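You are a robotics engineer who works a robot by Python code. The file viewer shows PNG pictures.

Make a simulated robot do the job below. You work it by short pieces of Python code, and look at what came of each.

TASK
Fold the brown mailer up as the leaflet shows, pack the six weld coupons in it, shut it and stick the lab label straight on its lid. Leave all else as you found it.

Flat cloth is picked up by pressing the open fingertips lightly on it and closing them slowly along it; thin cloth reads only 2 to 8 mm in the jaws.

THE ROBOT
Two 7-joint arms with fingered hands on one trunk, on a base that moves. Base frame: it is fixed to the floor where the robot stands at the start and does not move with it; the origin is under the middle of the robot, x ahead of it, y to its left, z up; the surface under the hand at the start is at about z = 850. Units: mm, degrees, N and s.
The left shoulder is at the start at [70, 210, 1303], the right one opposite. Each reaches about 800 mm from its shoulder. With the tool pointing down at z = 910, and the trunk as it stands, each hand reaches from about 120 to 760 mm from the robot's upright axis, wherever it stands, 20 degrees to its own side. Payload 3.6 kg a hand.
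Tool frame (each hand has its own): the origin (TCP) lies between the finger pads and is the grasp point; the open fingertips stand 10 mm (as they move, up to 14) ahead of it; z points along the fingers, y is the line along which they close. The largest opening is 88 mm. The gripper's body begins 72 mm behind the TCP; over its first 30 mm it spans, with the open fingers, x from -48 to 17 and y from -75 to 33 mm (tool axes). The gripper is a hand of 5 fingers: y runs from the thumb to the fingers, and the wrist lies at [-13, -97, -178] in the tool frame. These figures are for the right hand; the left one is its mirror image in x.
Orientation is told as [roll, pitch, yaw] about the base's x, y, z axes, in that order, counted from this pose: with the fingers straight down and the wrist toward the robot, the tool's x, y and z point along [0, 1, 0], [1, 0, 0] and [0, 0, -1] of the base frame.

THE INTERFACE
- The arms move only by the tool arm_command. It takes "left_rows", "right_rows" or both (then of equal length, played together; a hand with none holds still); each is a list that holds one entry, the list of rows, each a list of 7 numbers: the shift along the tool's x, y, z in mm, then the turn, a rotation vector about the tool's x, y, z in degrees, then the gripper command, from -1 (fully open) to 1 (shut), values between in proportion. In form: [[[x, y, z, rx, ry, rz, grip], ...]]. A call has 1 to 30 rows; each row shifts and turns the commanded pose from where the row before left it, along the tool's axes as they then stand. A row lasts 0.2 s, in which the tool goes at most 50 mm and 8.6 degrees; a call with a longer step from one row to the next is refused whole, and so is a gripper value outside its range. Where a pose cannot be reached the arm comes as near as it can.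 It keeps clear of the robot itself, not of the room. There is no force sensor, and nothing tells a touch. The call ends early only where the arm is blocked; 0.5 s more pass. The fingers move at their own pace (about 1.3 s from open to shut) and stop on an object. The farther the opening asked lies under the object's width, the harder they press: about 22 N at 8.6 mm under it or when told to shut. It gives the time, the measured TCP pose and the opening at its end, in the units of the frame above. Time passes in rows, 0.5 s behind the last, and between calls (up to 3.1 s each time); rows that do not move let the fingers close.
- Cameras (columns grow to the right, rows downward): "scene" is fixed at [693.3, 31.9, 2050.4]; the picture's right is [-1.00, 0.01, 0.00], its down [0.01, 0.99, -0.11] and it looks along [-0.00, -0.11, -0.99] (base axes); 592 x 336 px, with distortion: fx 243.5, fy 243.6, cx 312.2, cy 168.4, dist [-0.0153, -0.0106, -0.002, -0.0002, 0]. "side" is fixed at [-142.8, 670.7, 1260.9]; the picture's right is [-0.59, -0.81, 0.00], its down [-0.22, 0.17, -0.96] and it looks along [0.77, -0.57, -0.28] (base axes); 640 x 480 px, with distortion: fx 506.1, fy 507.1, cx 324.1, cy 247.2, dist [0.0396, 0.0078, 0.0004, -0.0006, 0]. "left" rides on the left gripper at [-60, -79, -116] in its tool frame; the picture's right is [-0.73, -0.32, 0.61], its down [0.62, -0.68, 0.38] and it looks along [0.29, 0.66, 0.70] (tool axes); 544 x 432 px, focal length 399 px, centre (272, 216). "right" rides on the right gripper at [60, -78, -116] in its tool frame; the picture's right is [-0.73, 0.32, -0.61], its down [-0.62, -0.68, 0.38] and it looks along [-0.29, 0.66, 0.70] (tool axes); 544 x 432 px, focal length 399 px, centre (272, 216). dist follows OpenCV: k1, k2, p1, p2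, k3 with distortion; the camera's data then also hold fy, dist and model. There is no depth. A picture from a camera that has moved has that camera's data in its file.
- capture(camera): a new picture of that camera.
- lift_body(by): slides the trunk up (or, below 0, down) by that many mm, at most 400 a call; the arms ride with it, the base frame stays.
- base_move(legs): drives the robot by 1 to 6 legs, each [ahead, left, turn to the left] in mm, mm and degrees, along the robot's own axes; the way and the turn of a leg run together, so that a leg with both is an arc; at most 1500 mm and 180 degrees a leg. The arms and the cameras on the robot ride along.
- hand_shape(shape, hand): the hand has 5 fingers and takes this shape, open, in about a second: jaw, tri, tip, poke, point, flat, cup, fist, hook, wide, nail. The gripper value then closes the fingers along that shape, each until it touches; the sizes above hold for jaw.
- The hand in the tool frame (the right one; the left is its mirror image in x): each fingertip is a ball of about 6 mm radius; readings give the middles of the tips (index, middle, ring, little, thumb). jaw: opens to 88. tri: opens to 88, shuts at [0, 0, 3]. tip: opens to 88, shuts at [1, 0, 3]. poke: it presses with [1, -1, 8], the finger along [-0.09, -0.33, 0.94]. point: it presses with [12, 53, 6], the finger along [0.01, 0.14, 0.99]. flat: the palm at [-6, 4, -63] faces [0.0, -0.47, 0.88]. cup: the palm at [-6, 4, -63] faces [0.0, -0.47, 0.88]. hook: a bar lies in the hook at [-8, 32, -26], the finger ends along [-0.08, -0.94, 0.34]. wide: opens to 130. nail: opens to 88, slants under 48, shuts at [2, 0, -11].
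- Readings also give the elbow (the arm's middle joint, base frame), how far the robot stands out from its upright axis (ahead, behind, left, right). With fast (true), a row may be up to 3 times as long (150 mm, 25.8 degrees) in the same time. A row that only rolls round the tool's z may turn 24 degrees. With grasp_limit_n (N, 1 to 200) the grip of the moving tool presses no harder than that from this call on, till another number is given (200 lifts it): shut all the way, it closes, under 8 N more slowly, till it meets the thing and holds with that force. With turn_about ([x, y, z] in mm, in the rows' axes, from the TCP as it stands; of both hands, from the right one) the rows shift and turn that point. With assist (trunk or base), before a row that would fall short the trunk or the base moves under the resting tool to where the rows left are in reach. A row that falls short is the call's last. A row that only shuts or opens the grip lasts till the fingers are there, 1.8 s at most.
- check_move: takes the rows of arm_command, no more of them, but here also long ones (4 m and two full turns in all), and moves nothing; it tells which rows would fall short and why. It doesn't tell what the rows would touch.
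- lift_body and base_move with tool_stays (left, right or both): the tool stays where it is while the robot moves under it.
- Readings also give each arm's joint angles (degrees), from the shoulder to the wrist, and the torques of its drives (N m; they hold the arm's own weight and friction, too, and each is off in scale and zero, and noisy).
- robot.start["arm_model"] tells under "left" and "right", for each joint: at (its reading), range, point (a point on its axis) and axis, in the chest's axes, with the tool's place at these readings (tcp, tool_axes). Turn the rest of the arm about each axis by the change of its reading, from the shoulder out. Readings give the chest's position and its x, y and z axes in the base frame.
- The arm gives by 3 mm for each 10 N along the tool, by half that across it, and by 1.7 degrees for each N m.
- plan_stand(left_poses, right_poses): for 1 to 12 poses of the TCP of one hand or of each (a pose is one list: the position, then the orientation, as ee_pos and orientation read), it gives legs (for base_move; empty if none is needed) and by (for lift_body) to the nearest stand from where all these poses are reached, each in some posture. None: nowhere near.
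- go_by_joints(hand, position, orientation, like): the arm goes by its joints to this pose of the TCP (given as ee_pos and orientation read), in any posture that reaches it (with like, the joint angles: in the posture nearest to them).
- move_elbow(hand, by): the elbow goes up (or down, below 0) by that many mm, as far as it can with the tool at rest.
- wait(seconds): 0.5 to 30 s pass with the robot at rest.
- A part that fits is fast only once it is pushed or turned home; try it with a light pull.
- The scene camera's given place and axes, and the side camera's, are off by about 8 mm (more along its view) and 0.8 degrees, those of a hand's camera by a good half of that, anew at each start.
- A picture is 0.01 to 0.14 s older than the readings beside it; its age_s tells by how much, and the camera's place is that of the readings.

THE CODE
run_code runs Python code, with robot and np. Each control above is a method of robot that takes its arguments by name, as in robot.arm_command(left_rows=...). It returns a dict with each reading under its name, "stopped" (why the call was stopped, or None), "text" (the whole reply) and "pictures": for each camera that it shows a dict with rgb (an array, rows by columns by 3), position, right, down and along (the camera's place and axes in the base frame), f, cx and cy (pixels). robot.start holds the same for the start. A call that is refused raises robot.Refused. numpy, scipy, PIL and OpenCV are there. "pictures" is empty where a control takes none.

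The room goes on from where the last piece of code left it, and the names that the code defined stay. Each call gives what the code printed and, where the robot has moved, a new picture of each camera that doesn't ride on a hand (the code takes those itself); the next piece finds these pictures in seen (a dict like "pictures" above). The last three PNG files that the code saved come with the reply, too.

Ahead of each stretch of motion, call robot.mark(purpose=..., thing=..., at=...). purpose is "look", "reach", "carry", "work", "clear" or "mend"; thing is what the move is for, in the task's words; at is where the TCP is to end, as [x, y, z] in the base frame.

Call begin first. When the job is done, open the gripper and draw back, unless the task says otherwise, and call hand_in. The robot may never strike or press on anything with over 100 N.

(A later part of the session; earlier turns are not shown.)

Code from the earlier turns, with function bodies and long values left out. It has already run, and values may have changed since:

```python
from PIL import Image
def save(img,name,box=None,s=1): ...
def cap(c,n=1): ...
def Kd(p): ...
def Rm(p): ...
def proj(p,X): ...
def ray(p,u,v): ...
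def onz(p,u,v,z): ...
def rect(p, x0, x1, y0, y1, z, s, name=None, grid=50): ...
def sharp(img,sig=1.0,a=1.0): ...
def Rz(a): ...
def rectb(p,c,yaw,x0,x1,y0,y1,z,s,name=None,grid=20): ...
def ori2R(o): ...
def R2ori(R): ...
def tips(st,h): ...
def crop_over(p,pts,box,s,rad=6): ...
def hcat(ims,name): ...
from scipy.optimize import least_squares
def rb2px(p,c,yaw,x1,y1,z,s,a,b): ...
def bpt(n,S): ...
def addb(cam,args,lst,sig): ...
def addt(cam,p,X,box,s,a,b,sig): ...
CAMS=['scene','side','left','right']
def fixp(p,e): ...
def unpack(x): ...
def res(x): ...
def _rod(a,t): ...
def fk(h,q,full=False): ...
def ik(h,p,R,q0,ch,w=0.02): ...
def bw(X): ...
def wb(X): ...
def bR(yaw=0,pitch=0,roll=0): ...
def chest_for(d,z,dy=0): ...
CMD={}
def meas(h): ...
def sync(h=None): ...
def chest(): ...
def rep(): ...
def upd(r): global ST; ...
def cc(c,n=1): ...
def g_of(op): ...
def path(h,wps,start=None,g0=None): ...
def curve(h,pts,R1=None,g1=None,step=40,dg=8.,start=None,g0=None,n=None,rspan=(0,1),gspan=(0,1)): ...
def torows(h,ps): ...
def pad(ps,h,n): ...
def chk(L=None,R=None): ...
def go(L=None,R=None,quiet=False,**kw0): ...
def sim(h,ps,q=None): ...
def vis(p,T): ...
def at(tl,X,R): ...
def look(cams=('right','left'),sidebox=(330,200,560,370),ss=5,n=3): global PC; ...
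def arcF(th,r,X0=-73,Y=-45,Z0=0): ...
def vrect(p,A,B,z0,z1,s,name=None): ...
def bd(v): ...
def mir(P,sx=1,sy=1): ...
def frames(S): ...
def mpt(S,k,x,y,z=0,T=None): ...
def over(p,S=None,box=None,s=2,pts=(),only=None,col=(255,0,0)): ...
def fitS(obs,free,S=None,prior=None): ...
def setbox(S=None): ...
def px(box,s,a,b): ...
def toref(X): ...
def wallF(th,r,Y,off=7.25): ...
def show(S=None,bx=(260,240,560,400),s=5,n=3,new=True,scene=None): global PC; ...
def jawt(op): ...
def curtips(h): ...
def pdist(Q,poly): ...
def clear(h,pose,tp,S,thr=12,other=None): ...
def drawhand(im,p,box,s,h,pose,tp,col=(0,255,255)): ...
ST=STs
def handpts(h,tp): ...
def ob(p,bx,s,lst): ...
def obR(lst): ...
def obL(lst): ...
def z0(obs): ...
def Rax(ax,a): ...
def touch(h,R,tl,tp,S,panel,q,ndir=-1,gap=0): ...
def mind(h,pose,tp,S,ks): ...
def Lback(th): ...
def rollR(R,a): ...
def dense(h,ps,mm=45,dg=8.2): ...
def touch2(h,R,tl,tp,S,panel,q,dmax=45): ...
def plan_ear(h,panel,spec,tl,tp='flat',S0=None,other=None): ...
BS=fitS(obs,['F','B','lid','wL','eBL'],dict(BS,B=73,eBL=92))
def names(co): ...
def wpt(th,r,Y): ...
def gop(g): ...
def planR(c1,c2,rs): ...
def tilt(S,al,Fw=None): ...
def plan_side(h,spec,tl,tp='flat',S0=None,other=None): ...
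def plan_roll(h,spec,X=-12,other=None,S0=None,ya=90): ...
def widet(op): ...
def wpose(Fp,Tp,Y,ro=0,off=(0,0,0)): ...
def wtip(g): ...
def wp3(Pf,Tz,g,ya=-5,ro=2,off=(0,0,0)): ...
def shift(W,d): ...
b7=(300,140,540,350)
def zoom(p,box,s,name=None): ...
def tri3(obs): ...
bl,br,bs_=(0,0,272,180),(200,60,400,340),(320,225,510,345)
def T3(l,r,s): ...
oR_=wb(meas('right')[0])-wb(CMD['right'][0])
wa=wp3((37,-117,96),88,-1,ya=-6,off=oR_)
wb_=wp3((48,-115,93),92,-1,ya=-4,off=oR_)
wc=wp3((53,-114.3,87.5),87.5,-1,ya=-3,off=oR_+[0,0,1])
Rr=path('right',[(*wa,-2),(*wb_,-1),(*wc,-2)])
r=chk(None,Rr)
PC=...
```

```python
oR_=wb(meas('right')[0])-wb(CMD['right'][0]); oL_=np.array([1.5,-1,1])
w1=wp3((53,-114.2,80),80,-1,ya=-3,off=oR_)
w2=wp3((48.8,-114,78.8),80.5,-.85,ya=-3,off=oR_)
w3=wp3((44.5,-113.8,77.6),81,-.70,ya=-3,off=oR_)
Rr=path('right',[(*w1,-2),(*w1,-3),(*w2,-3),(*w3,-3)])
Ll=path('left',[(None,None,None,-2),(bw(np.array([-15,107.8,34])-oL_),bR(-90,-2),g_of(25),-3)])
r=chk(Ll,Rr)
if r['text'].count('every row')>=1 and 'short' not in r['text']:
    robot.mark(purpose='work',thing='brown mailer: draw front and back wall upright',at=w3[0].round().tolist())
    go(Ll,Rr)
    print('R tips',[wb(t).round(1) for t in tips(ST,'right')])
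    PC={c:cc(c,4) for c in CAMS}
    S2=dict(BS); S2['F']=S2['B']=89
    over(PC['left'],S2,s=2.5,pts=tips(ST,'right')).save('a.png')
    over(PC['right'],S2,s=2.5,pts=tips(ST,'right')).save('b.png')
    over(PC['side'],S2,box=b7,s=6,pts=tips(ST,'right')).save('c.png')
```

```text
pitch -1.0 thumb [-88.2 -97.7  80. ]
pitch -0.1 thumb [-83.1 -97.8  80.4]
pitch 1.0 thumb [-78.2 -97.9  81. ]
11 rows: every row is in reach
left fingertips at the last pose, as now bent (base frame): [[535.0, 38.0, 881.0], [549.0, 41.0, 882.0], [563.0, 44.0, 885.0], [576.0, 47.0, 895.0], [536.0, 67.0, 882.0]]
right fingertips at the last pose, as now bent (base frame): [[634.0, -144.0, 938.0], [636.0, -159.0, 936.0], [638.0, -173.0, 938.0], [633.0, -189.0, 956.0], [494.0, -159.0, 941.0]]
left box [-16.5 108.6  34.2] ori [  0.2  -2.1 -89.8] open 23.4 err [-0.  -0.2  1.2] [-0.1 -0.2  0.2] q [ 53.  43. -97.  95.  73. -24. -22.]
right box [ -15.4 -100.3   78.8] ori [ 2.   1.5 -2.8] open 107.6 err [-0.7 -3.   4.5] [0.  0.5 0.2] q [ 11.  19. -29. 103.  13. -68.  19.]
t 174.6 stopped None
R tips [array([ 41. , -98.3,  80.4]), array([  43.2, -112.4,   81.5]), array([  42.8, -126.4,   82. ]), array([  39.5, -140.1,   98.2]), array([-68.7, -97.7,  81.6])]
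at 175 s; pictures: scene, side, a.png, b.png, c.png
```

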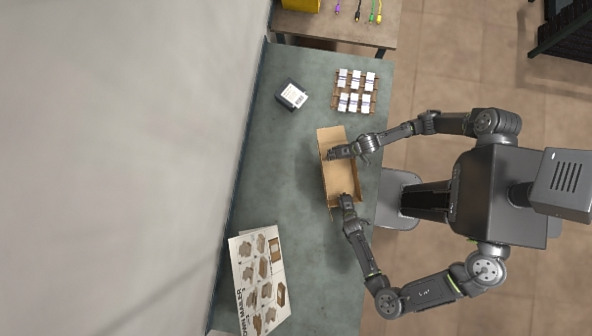

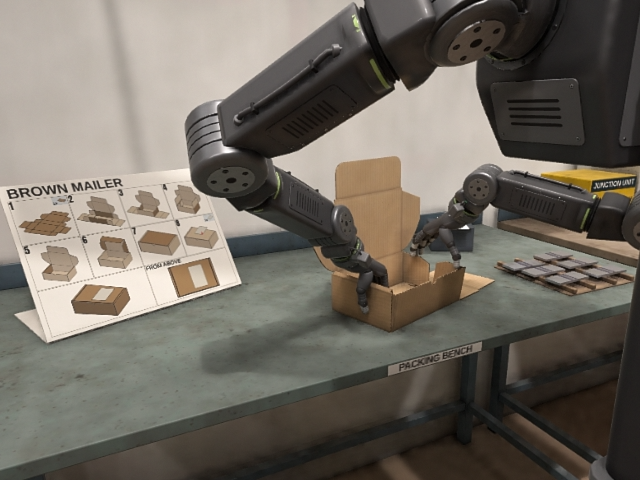

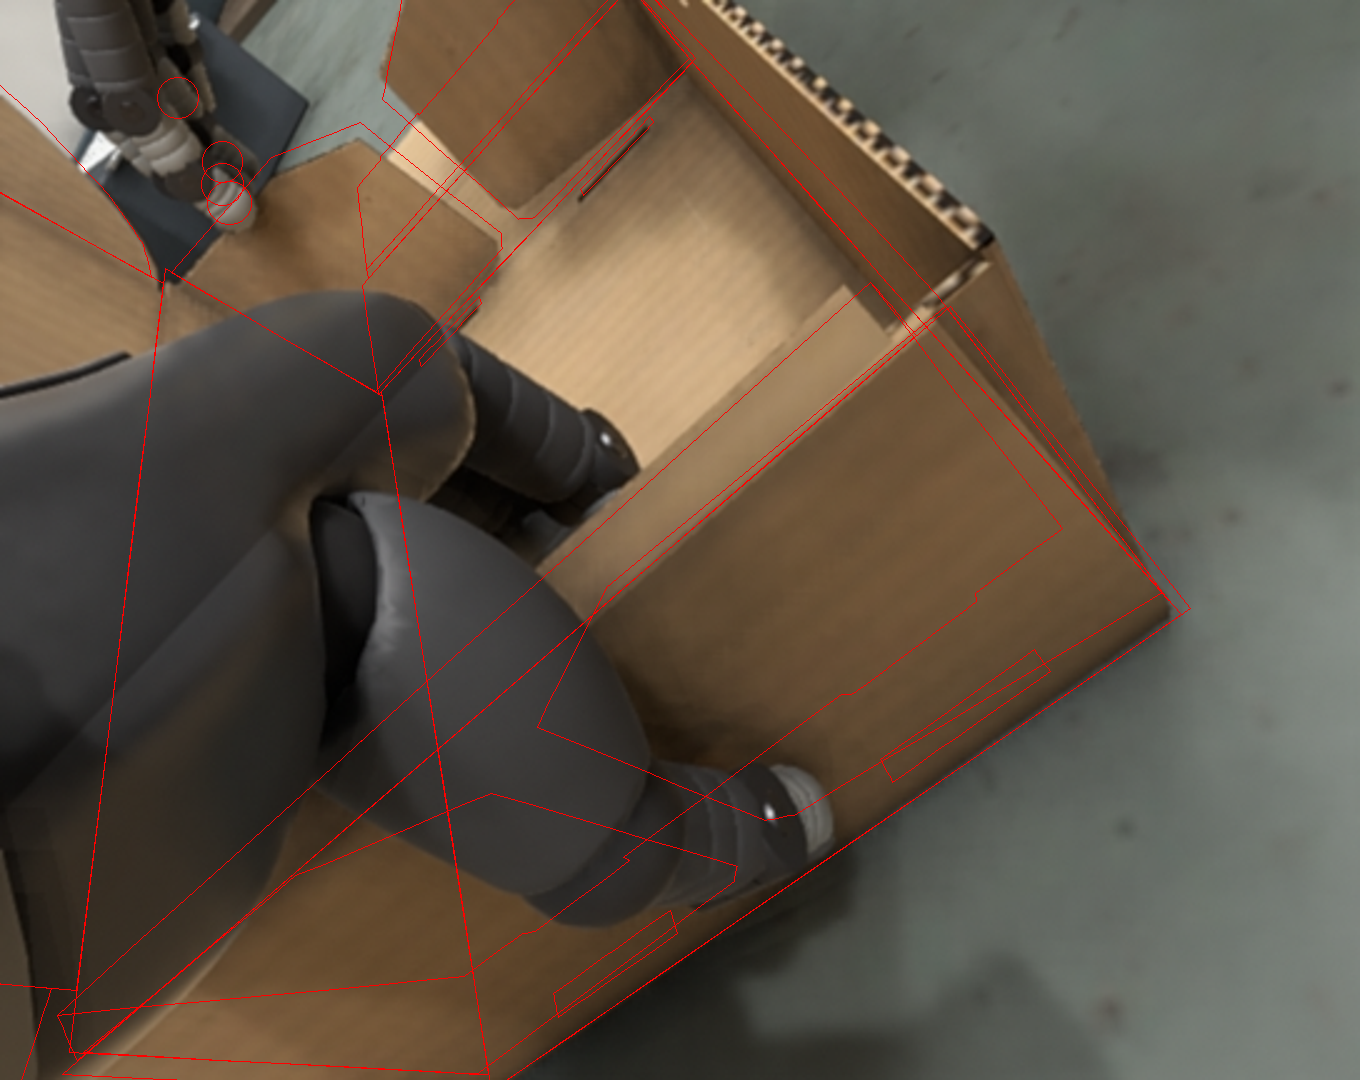

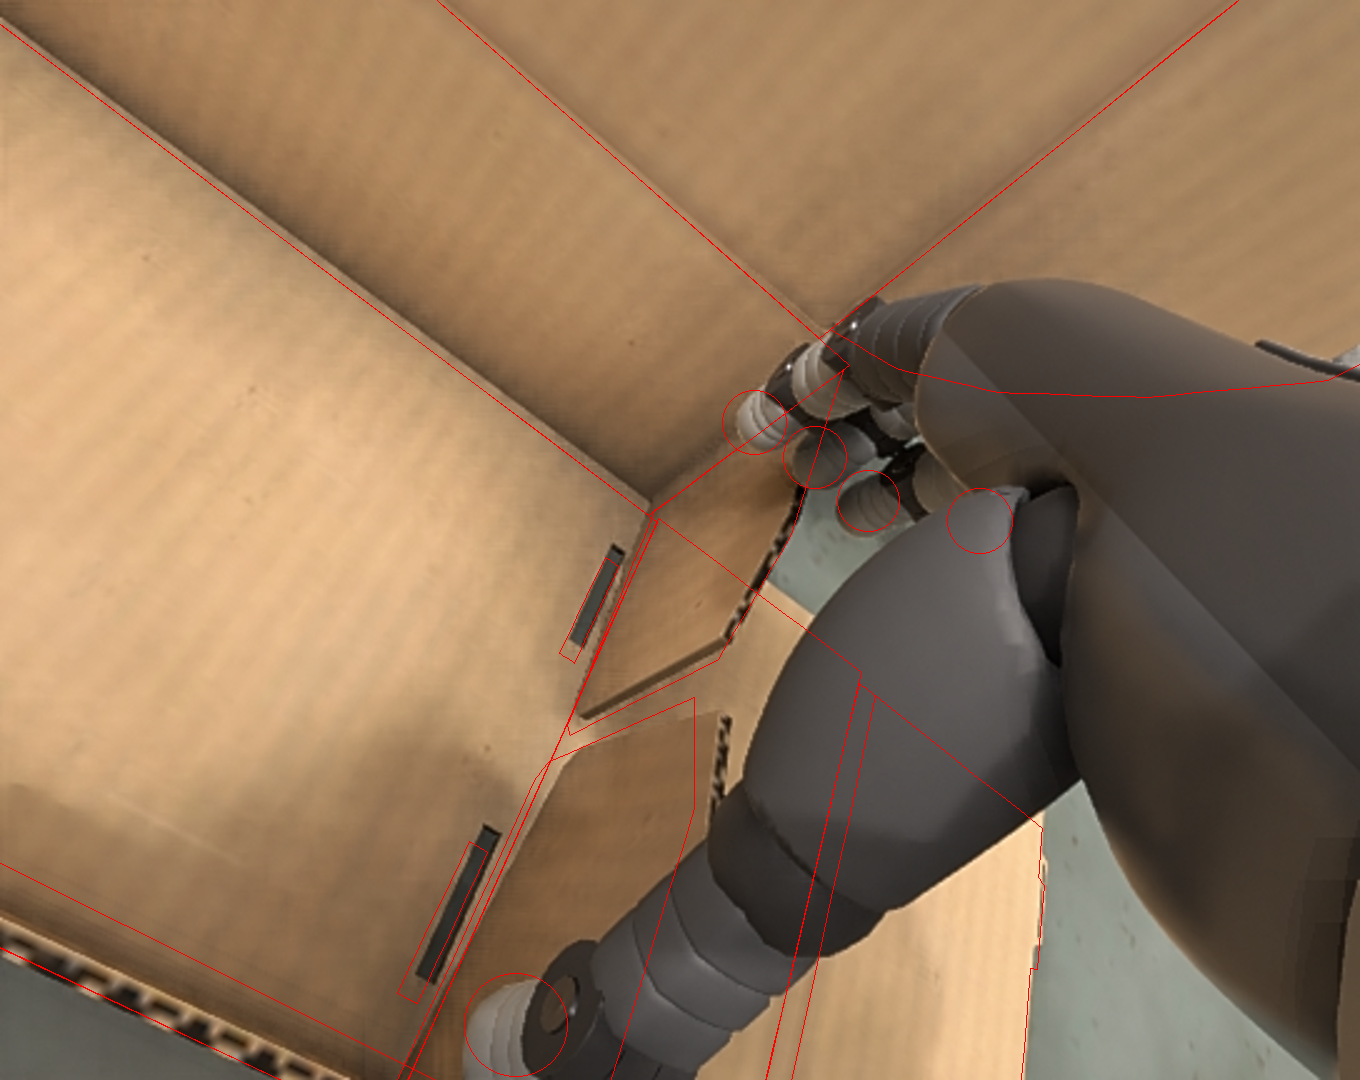

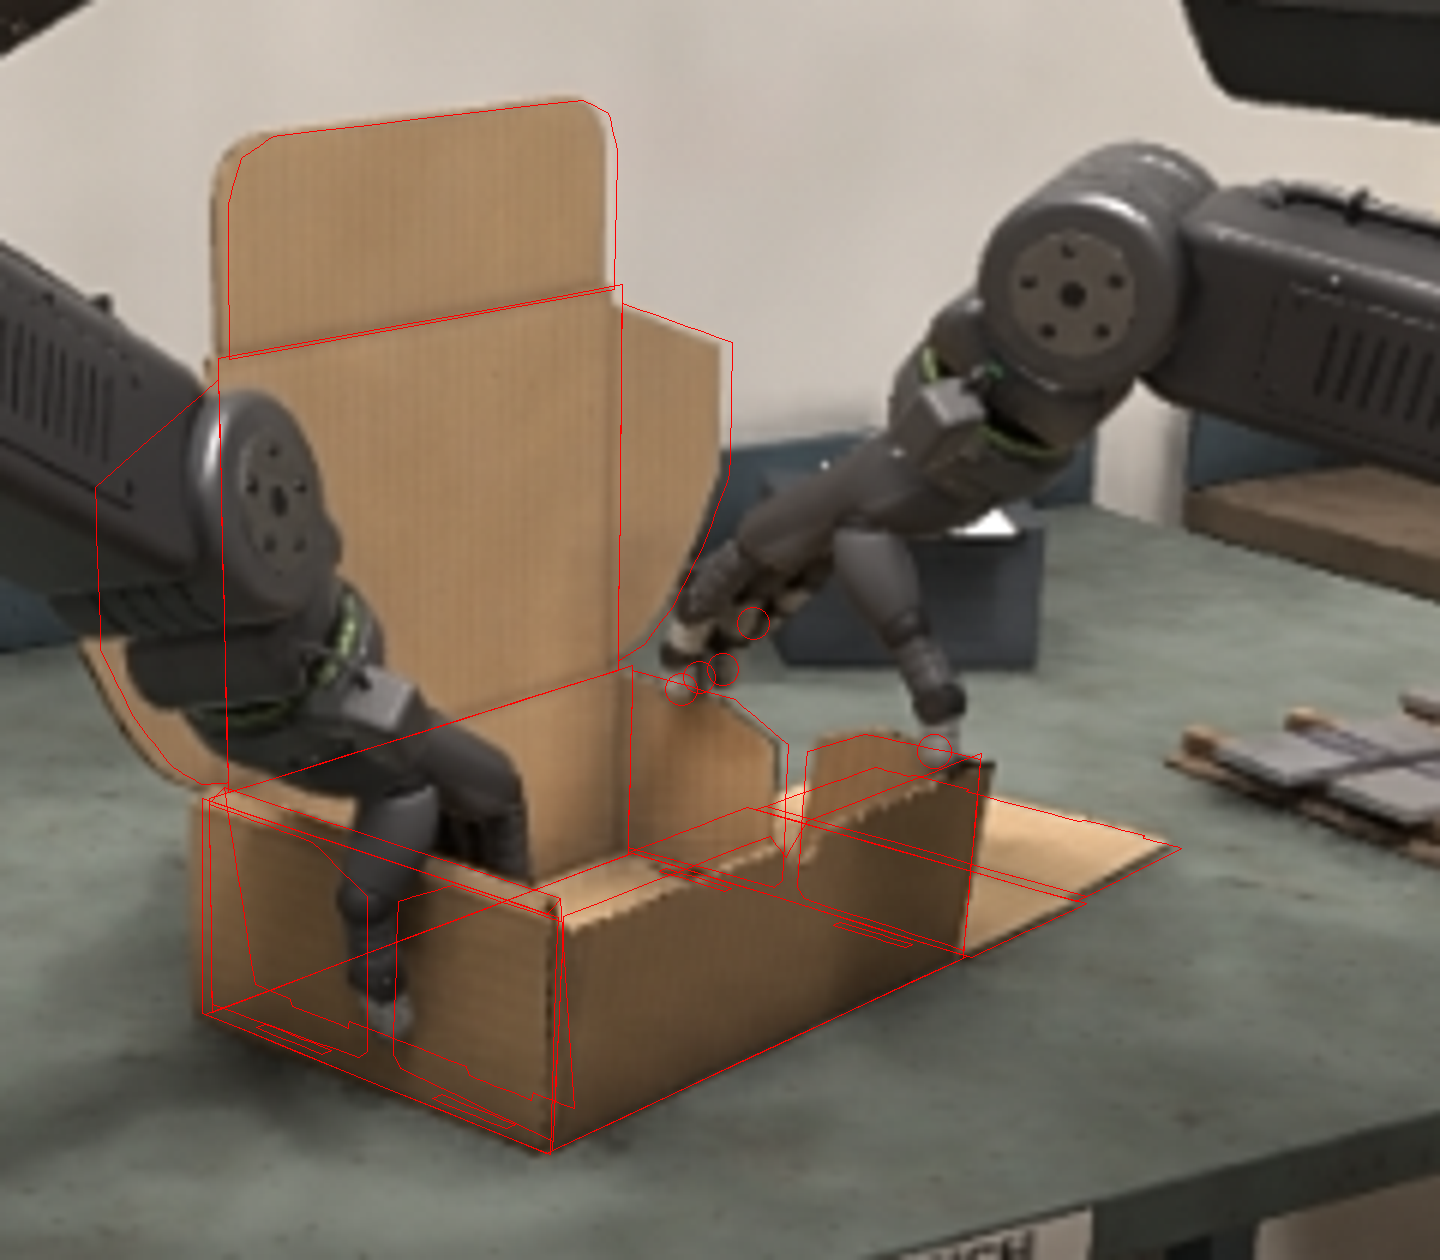

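```python
of=np.array([-1.5,-3.3,0])
w1=wp3((44.5,-112.8,78),84,-.80,ya=-3,off=of)
w2=wp3((44,-112.8,78),84,-1,ya=-3,off=of)
w3=wp3((44,-112.8,78),74,-1,ya=-3,off=of)
w4=wp3((44,-112.8,78),73,-.80,ya=-3,off=of)
Rr=path('right',[(*w1,-2),(*w2,-3),(*w3,-3)])
r=chk(None,Rr)
if 'every row' in r['text']:
    robot.mark(purpose='mend',thing='brown mailer: thumb outside the front wall',at=w3[0].round().tolist())
    go(None,Rr)
    print('R tips',[wb(t).round(1) for t in tips(ST,'right')])
    PC={c:cc(c,4) for c in CAMS}
    over(PC['left'],S2,s=2.5,pts=tips(ST,'right')).save('a.png')
    over(PC['right'],S2,s=2.5,pts=tips(ST,'right')).save('b.png')
    over(PC['side'],S2,box=b7,s=6,pts=tips(ST,'right')).save('c.png')
```

```text
pitch 1.9 thumb [-84.2 -96.7  83.9]
pitch 1.4 thumb [-97.  -96.3  84. ]
pitch -2.6 thumb [-97.1 -96.3  74.1]
pitch -2.9 thumb [-84.8 -96.7  73.1]
8 rows: every row is in reach
right fingertips at the last pose, as now bent (base frame): [[613.0, -145.0, 923.0], [616.0, -159.0, 924.0], [616.0, -173.0, 923.0], [614.0, -188.0, 939.0], [499.0, -158.0, 917.0]]
left box [-16.7 106.6  34.2] ori [  0.3  -2.1 -89.8] open 22.6 err [-0.2 -2.2  1.2] [-0.1 -0.3  0.2] q [ 53.  43. -97.  95.  72. -24. -22.]
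right box [-25.7 -98.9  67.7] ori [ 2.3 -2.5 -3. ] open 130.1 err [-1.4 -2.7  3.4] [0.3 0.1 0. ] q [  6.  20. -28. 105.  10. -61.  20.]
t 177.0 stopped None
R tips [array([ 44.2, -98.9,  83.9]), array([  43.8, -112. ,   81.7]), array([  43.2, -127.2,   84.6]), array([  37.1, -142.3,  102. ]), array([-97.1, -96.3,  77. ])]
at 177 s; pictures: scene, side, a.png, b.png, c.png
```

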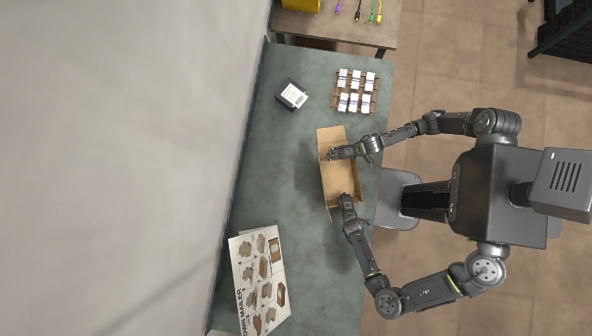

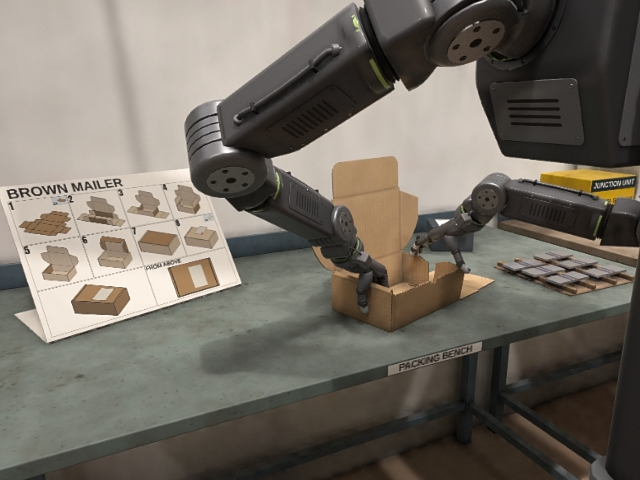

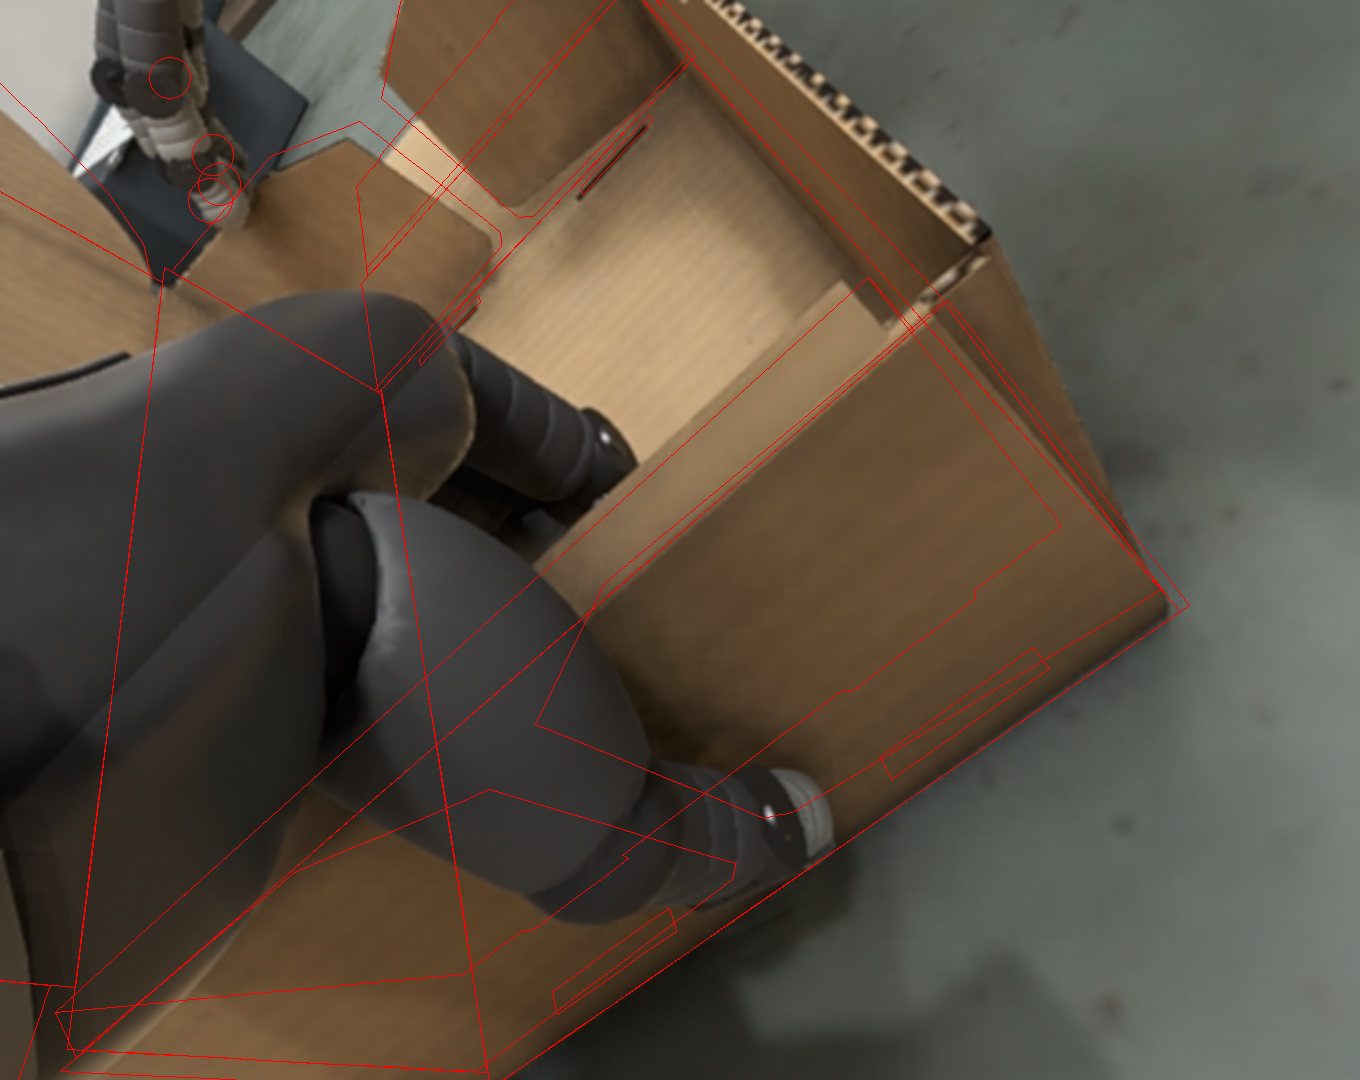

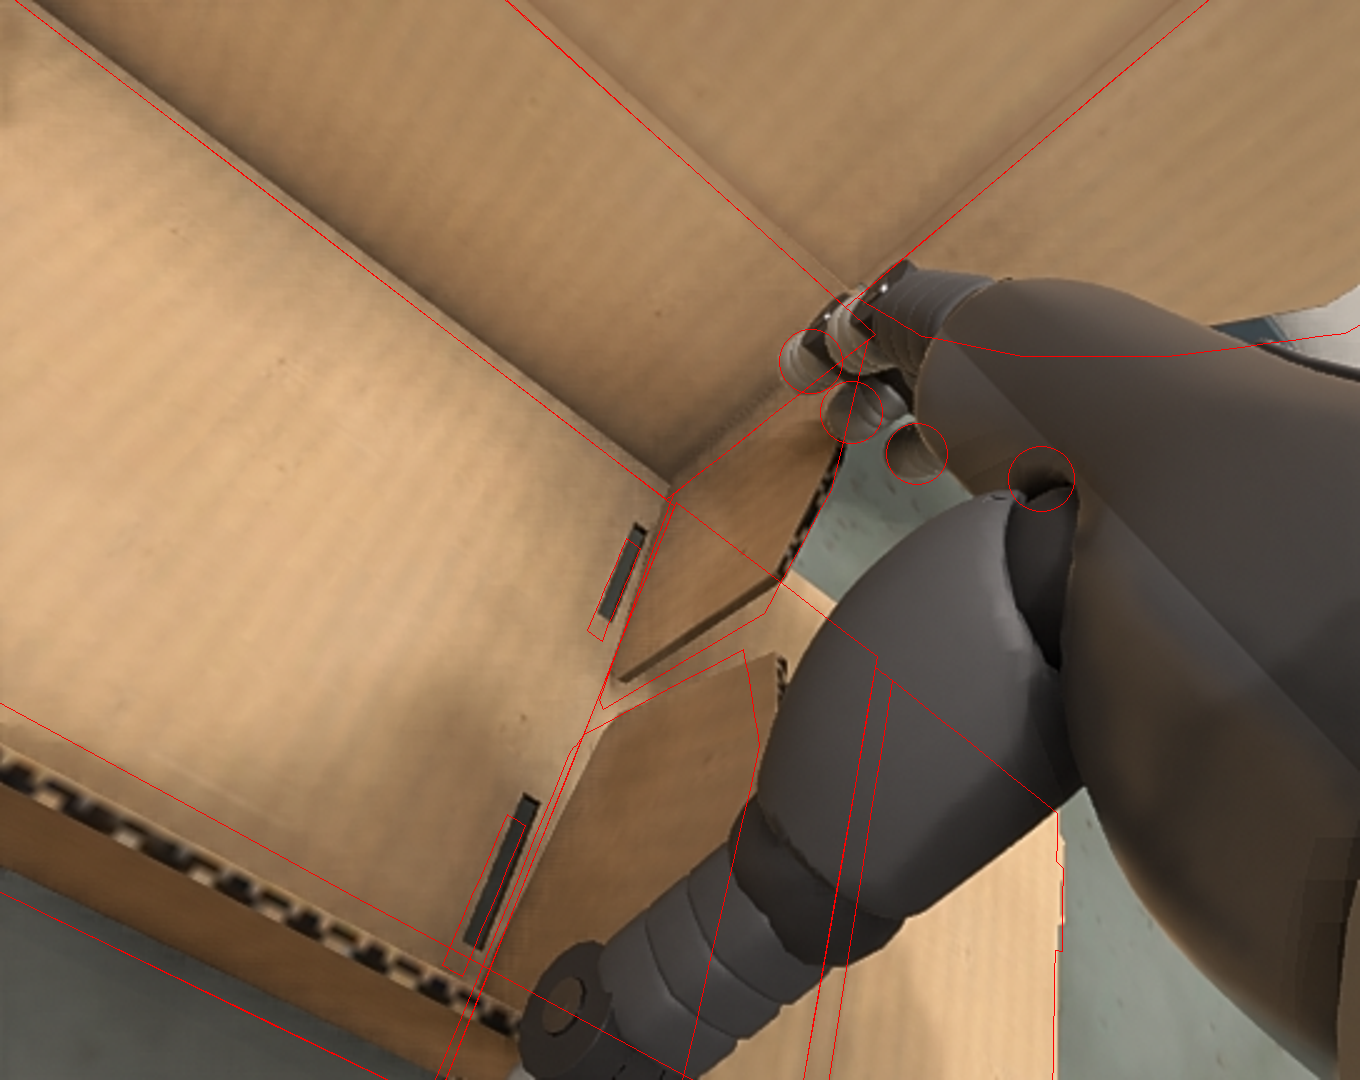

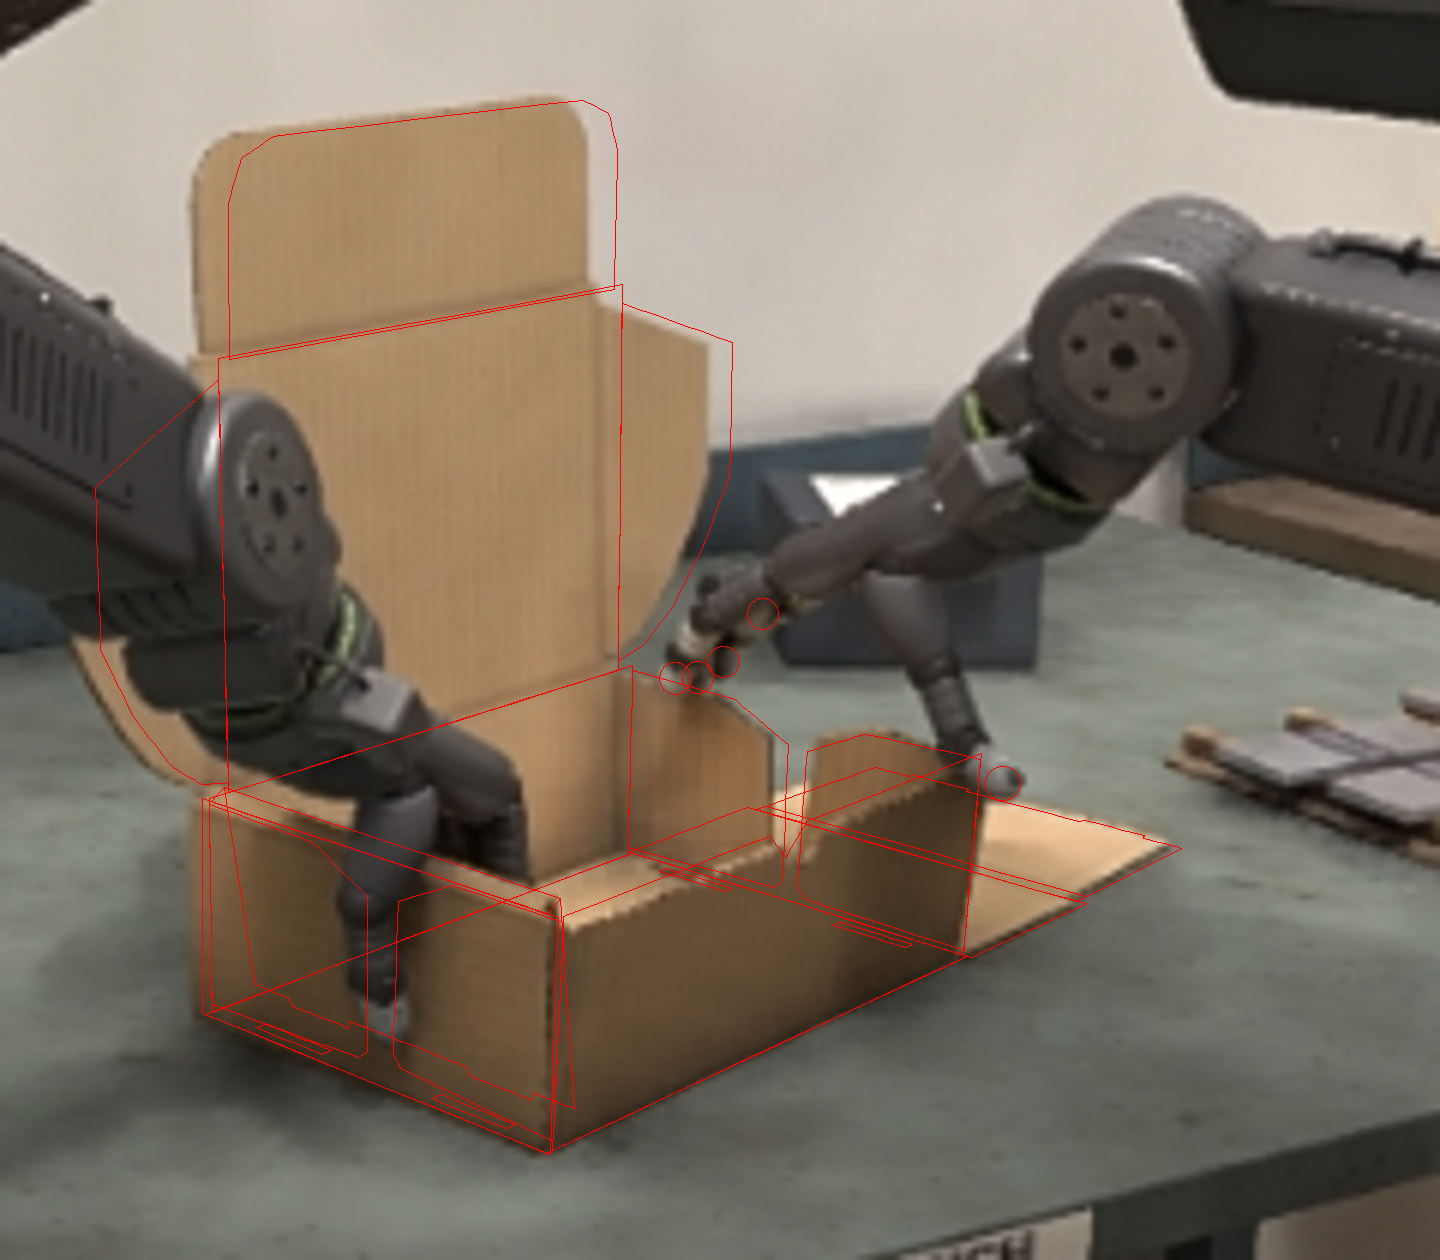

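```python
zoom(PC['right'],(230,90,400,290),6,'a.png')
zoom(PC['left'],(30,20,210,130),8,'b.png')
o=z0(ob(PC['right'],(0,0),2.5,[('base',(55.5,-111.2),640,526),('base',(24.5,-111.2),605,619),('base',(-24.5,-111.2),532,797),('base',(-55.5,-111.2),473,947),('eBR',(135.7,-186.7),782,578),('eFR',(-135.7,-186.7),780,655)])+ob(PC['left'],(0,0),2.5,[('F',(-153,115),984,236),('base',(-75.5,119),1168,610),('eBR',(135.7,-186.7),348,138),('eFR',(-135.7,-186.7),378,72),('base',(-24.5,-111.2),580,198),('base',(-55.5,-111.2),646,126)])+ob(PC['side'],b7,6,[('base',(-75.5,-115),963,955),('iR',(-70.6,-278.5),1178,850),('oL',(-77,119),548,1155),('oL',(77,119),194,1010),('wR',(271.5,-175.3),708,344),('eBR',(135.7,-186.7),772,738)]))
S1=fitS(o,['x','y','yaw','B','F','eBR','eFR'])
print([wb(mpt(S1,'eBR',151-2.5*(yy-115)/47.5,-yy)).round(1) for yy in (115,150,162.5)], wb(mpt(S1,'F',-153,-96)).round(1))
```

```text
{'x': np.float64(37.6), 'y': np.float64(-32.8), 'yaw': np.float64(18.0), 'B': np.float64(87.1), 'F': np.float64(83.0), 'eBR': np.float64(89.2), 'eFR': np.float64(88.4)} res [-0.4  1.5 -1.   0.7 -0.9  1.8 -1.   0.5 -1.1  0.6  0.5 -1.  -0.7 -1.1  0.   1.2 -4.  -1.4 -5.5 -0.  -3.9  1.2 -3.   0.8 -1.5 -0.3 -1.9 -1.2  0.5 -1.1  0.9
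  0.  -0.4 -0.8  0.1 -0.5]
[array([  84.3, -114.6,   76.7]), array([  49.3, -115.6,   76.6]), array([  36.8, -115.9,   76.6])] [-80.2 -98.1  78.2]
at 177 s; pictures: a.png, b.png
```

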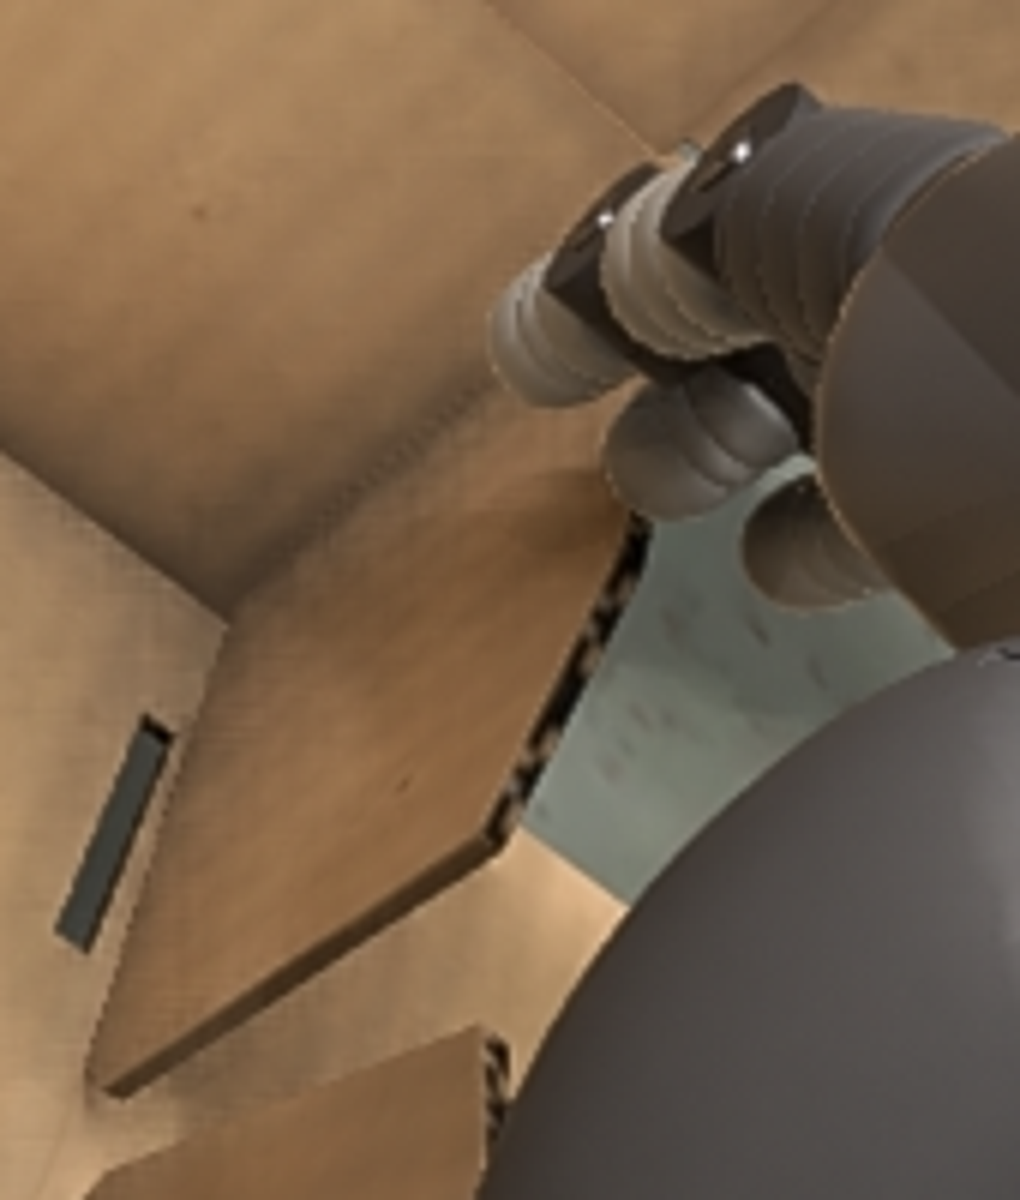

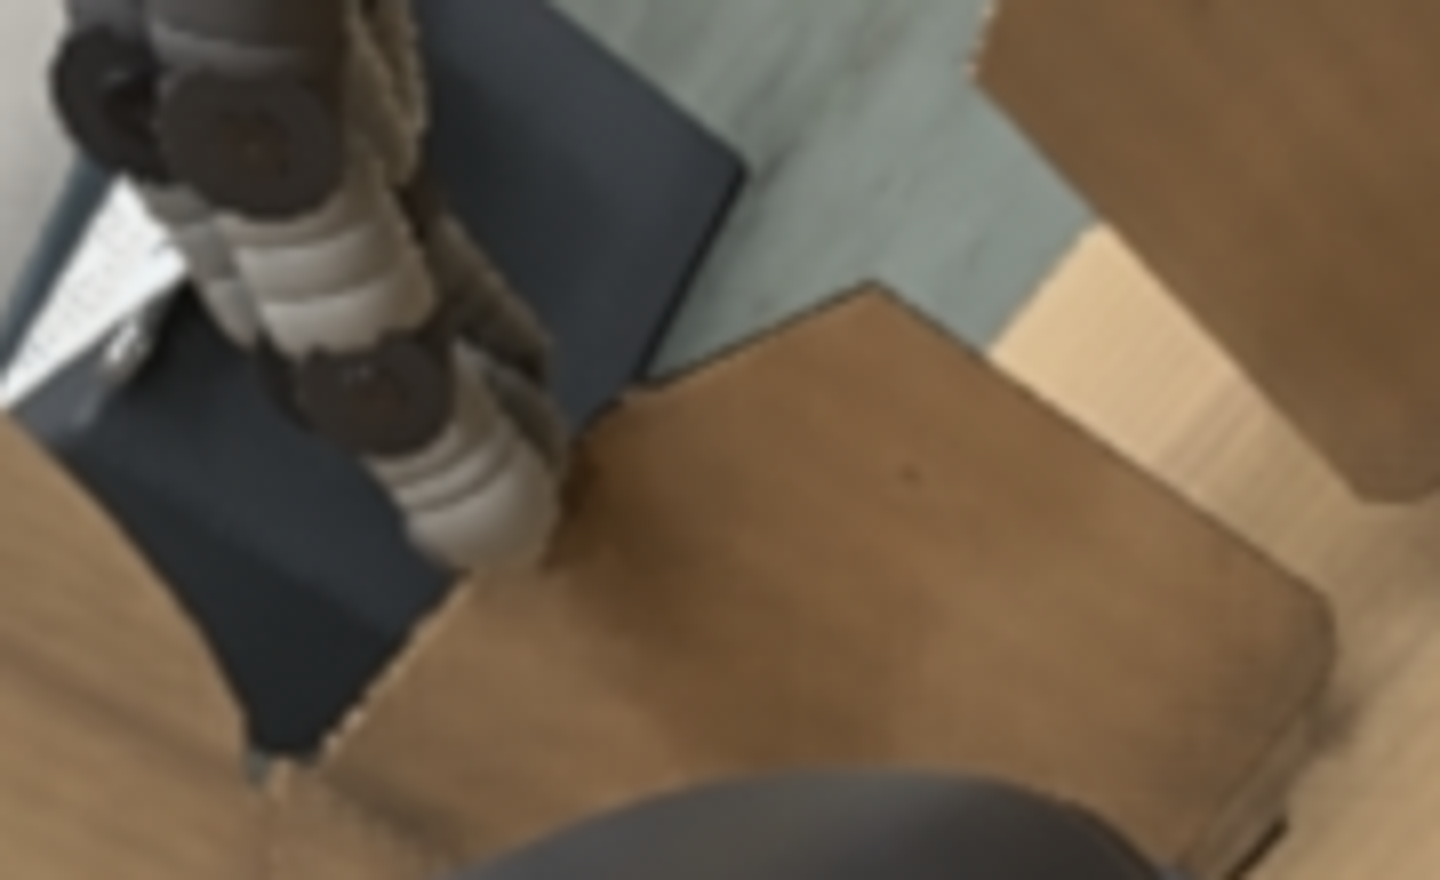

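```python
w4=wp3((43.6,-113.2,78),71,-.92,ya=-3,off=of)
w5=wp3((42.5,-113.5,77.6),71,-.72,ya=-3,off=of)
Rr=path('right',[(*w4,-2),(*w5,-4)])
r=chk(None,Rr)
if 'every row' in r['text']:
    robot.mark(purpose='work',thing='brown mailer: draw front and back wall upright',at=w5[0].round().tolist())
    go(None,Rr)
    print('R tips',[wb(t).round(1) for t in tips(ST,'right')])
    PC={c:cc(c,4) for c in CAMS}
    S2=dict(S1); S2['F']=S2['B']=89
    over(PC['left'],S2,s=2.5,pts=tips(ST,'right')).save('a.png')
    over(PC['right'],S2,s=2.5,pts=tips(ST,'right')).save('b.png')
    over(PC['side'],S2,box=b7,s=6,pts=tips(ST,'right')).save('c.png')
```

```text
pitch -3.8 thumb [-92.5 -96.9  71.1]
pitch -3.6 thumb [-81.3 -97.6  71.1]
6 rows: every row is in reach
right fingertips at the last pose, as now bent (base frame): [[631.0, -145.0, 937.0], [633.0, -159.0, 936.0], [634.0, -173.0, 938.0], [629.0, -190.0, 956.0], [491.0, -160.0, 930.0]]
left box [-16.3 106.7  34. ] ori [  0.3  -2.1 -89.8] open 22.6 err [ 0.2 -2.1  1. ] [-0.1 -0.3  0.2] q [ 53.  43. -97.  95.  72. -24. -22.]
right box [-17.6 -99.8  71.1] ori [ 2.1 -3.3 -3. ] open 121.4 err [-0.3 -2.3  2.1] [0.1 0.3 0. ] q [  7.  20. -28. 104.  10. -61.  20.]
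t 178.8 stopped None
R tips [array([ 46.3, -98.6,  82.1]), array([  47.7, -112.5,   82.4]), array([  41.9, -127. ,   80.6]), array([  38.2, -140.9,   98.7]), array([-80.1, -97. ,  74.3])]
at 179 s; pictures: scene, side, a.png, b.png, c.png
```

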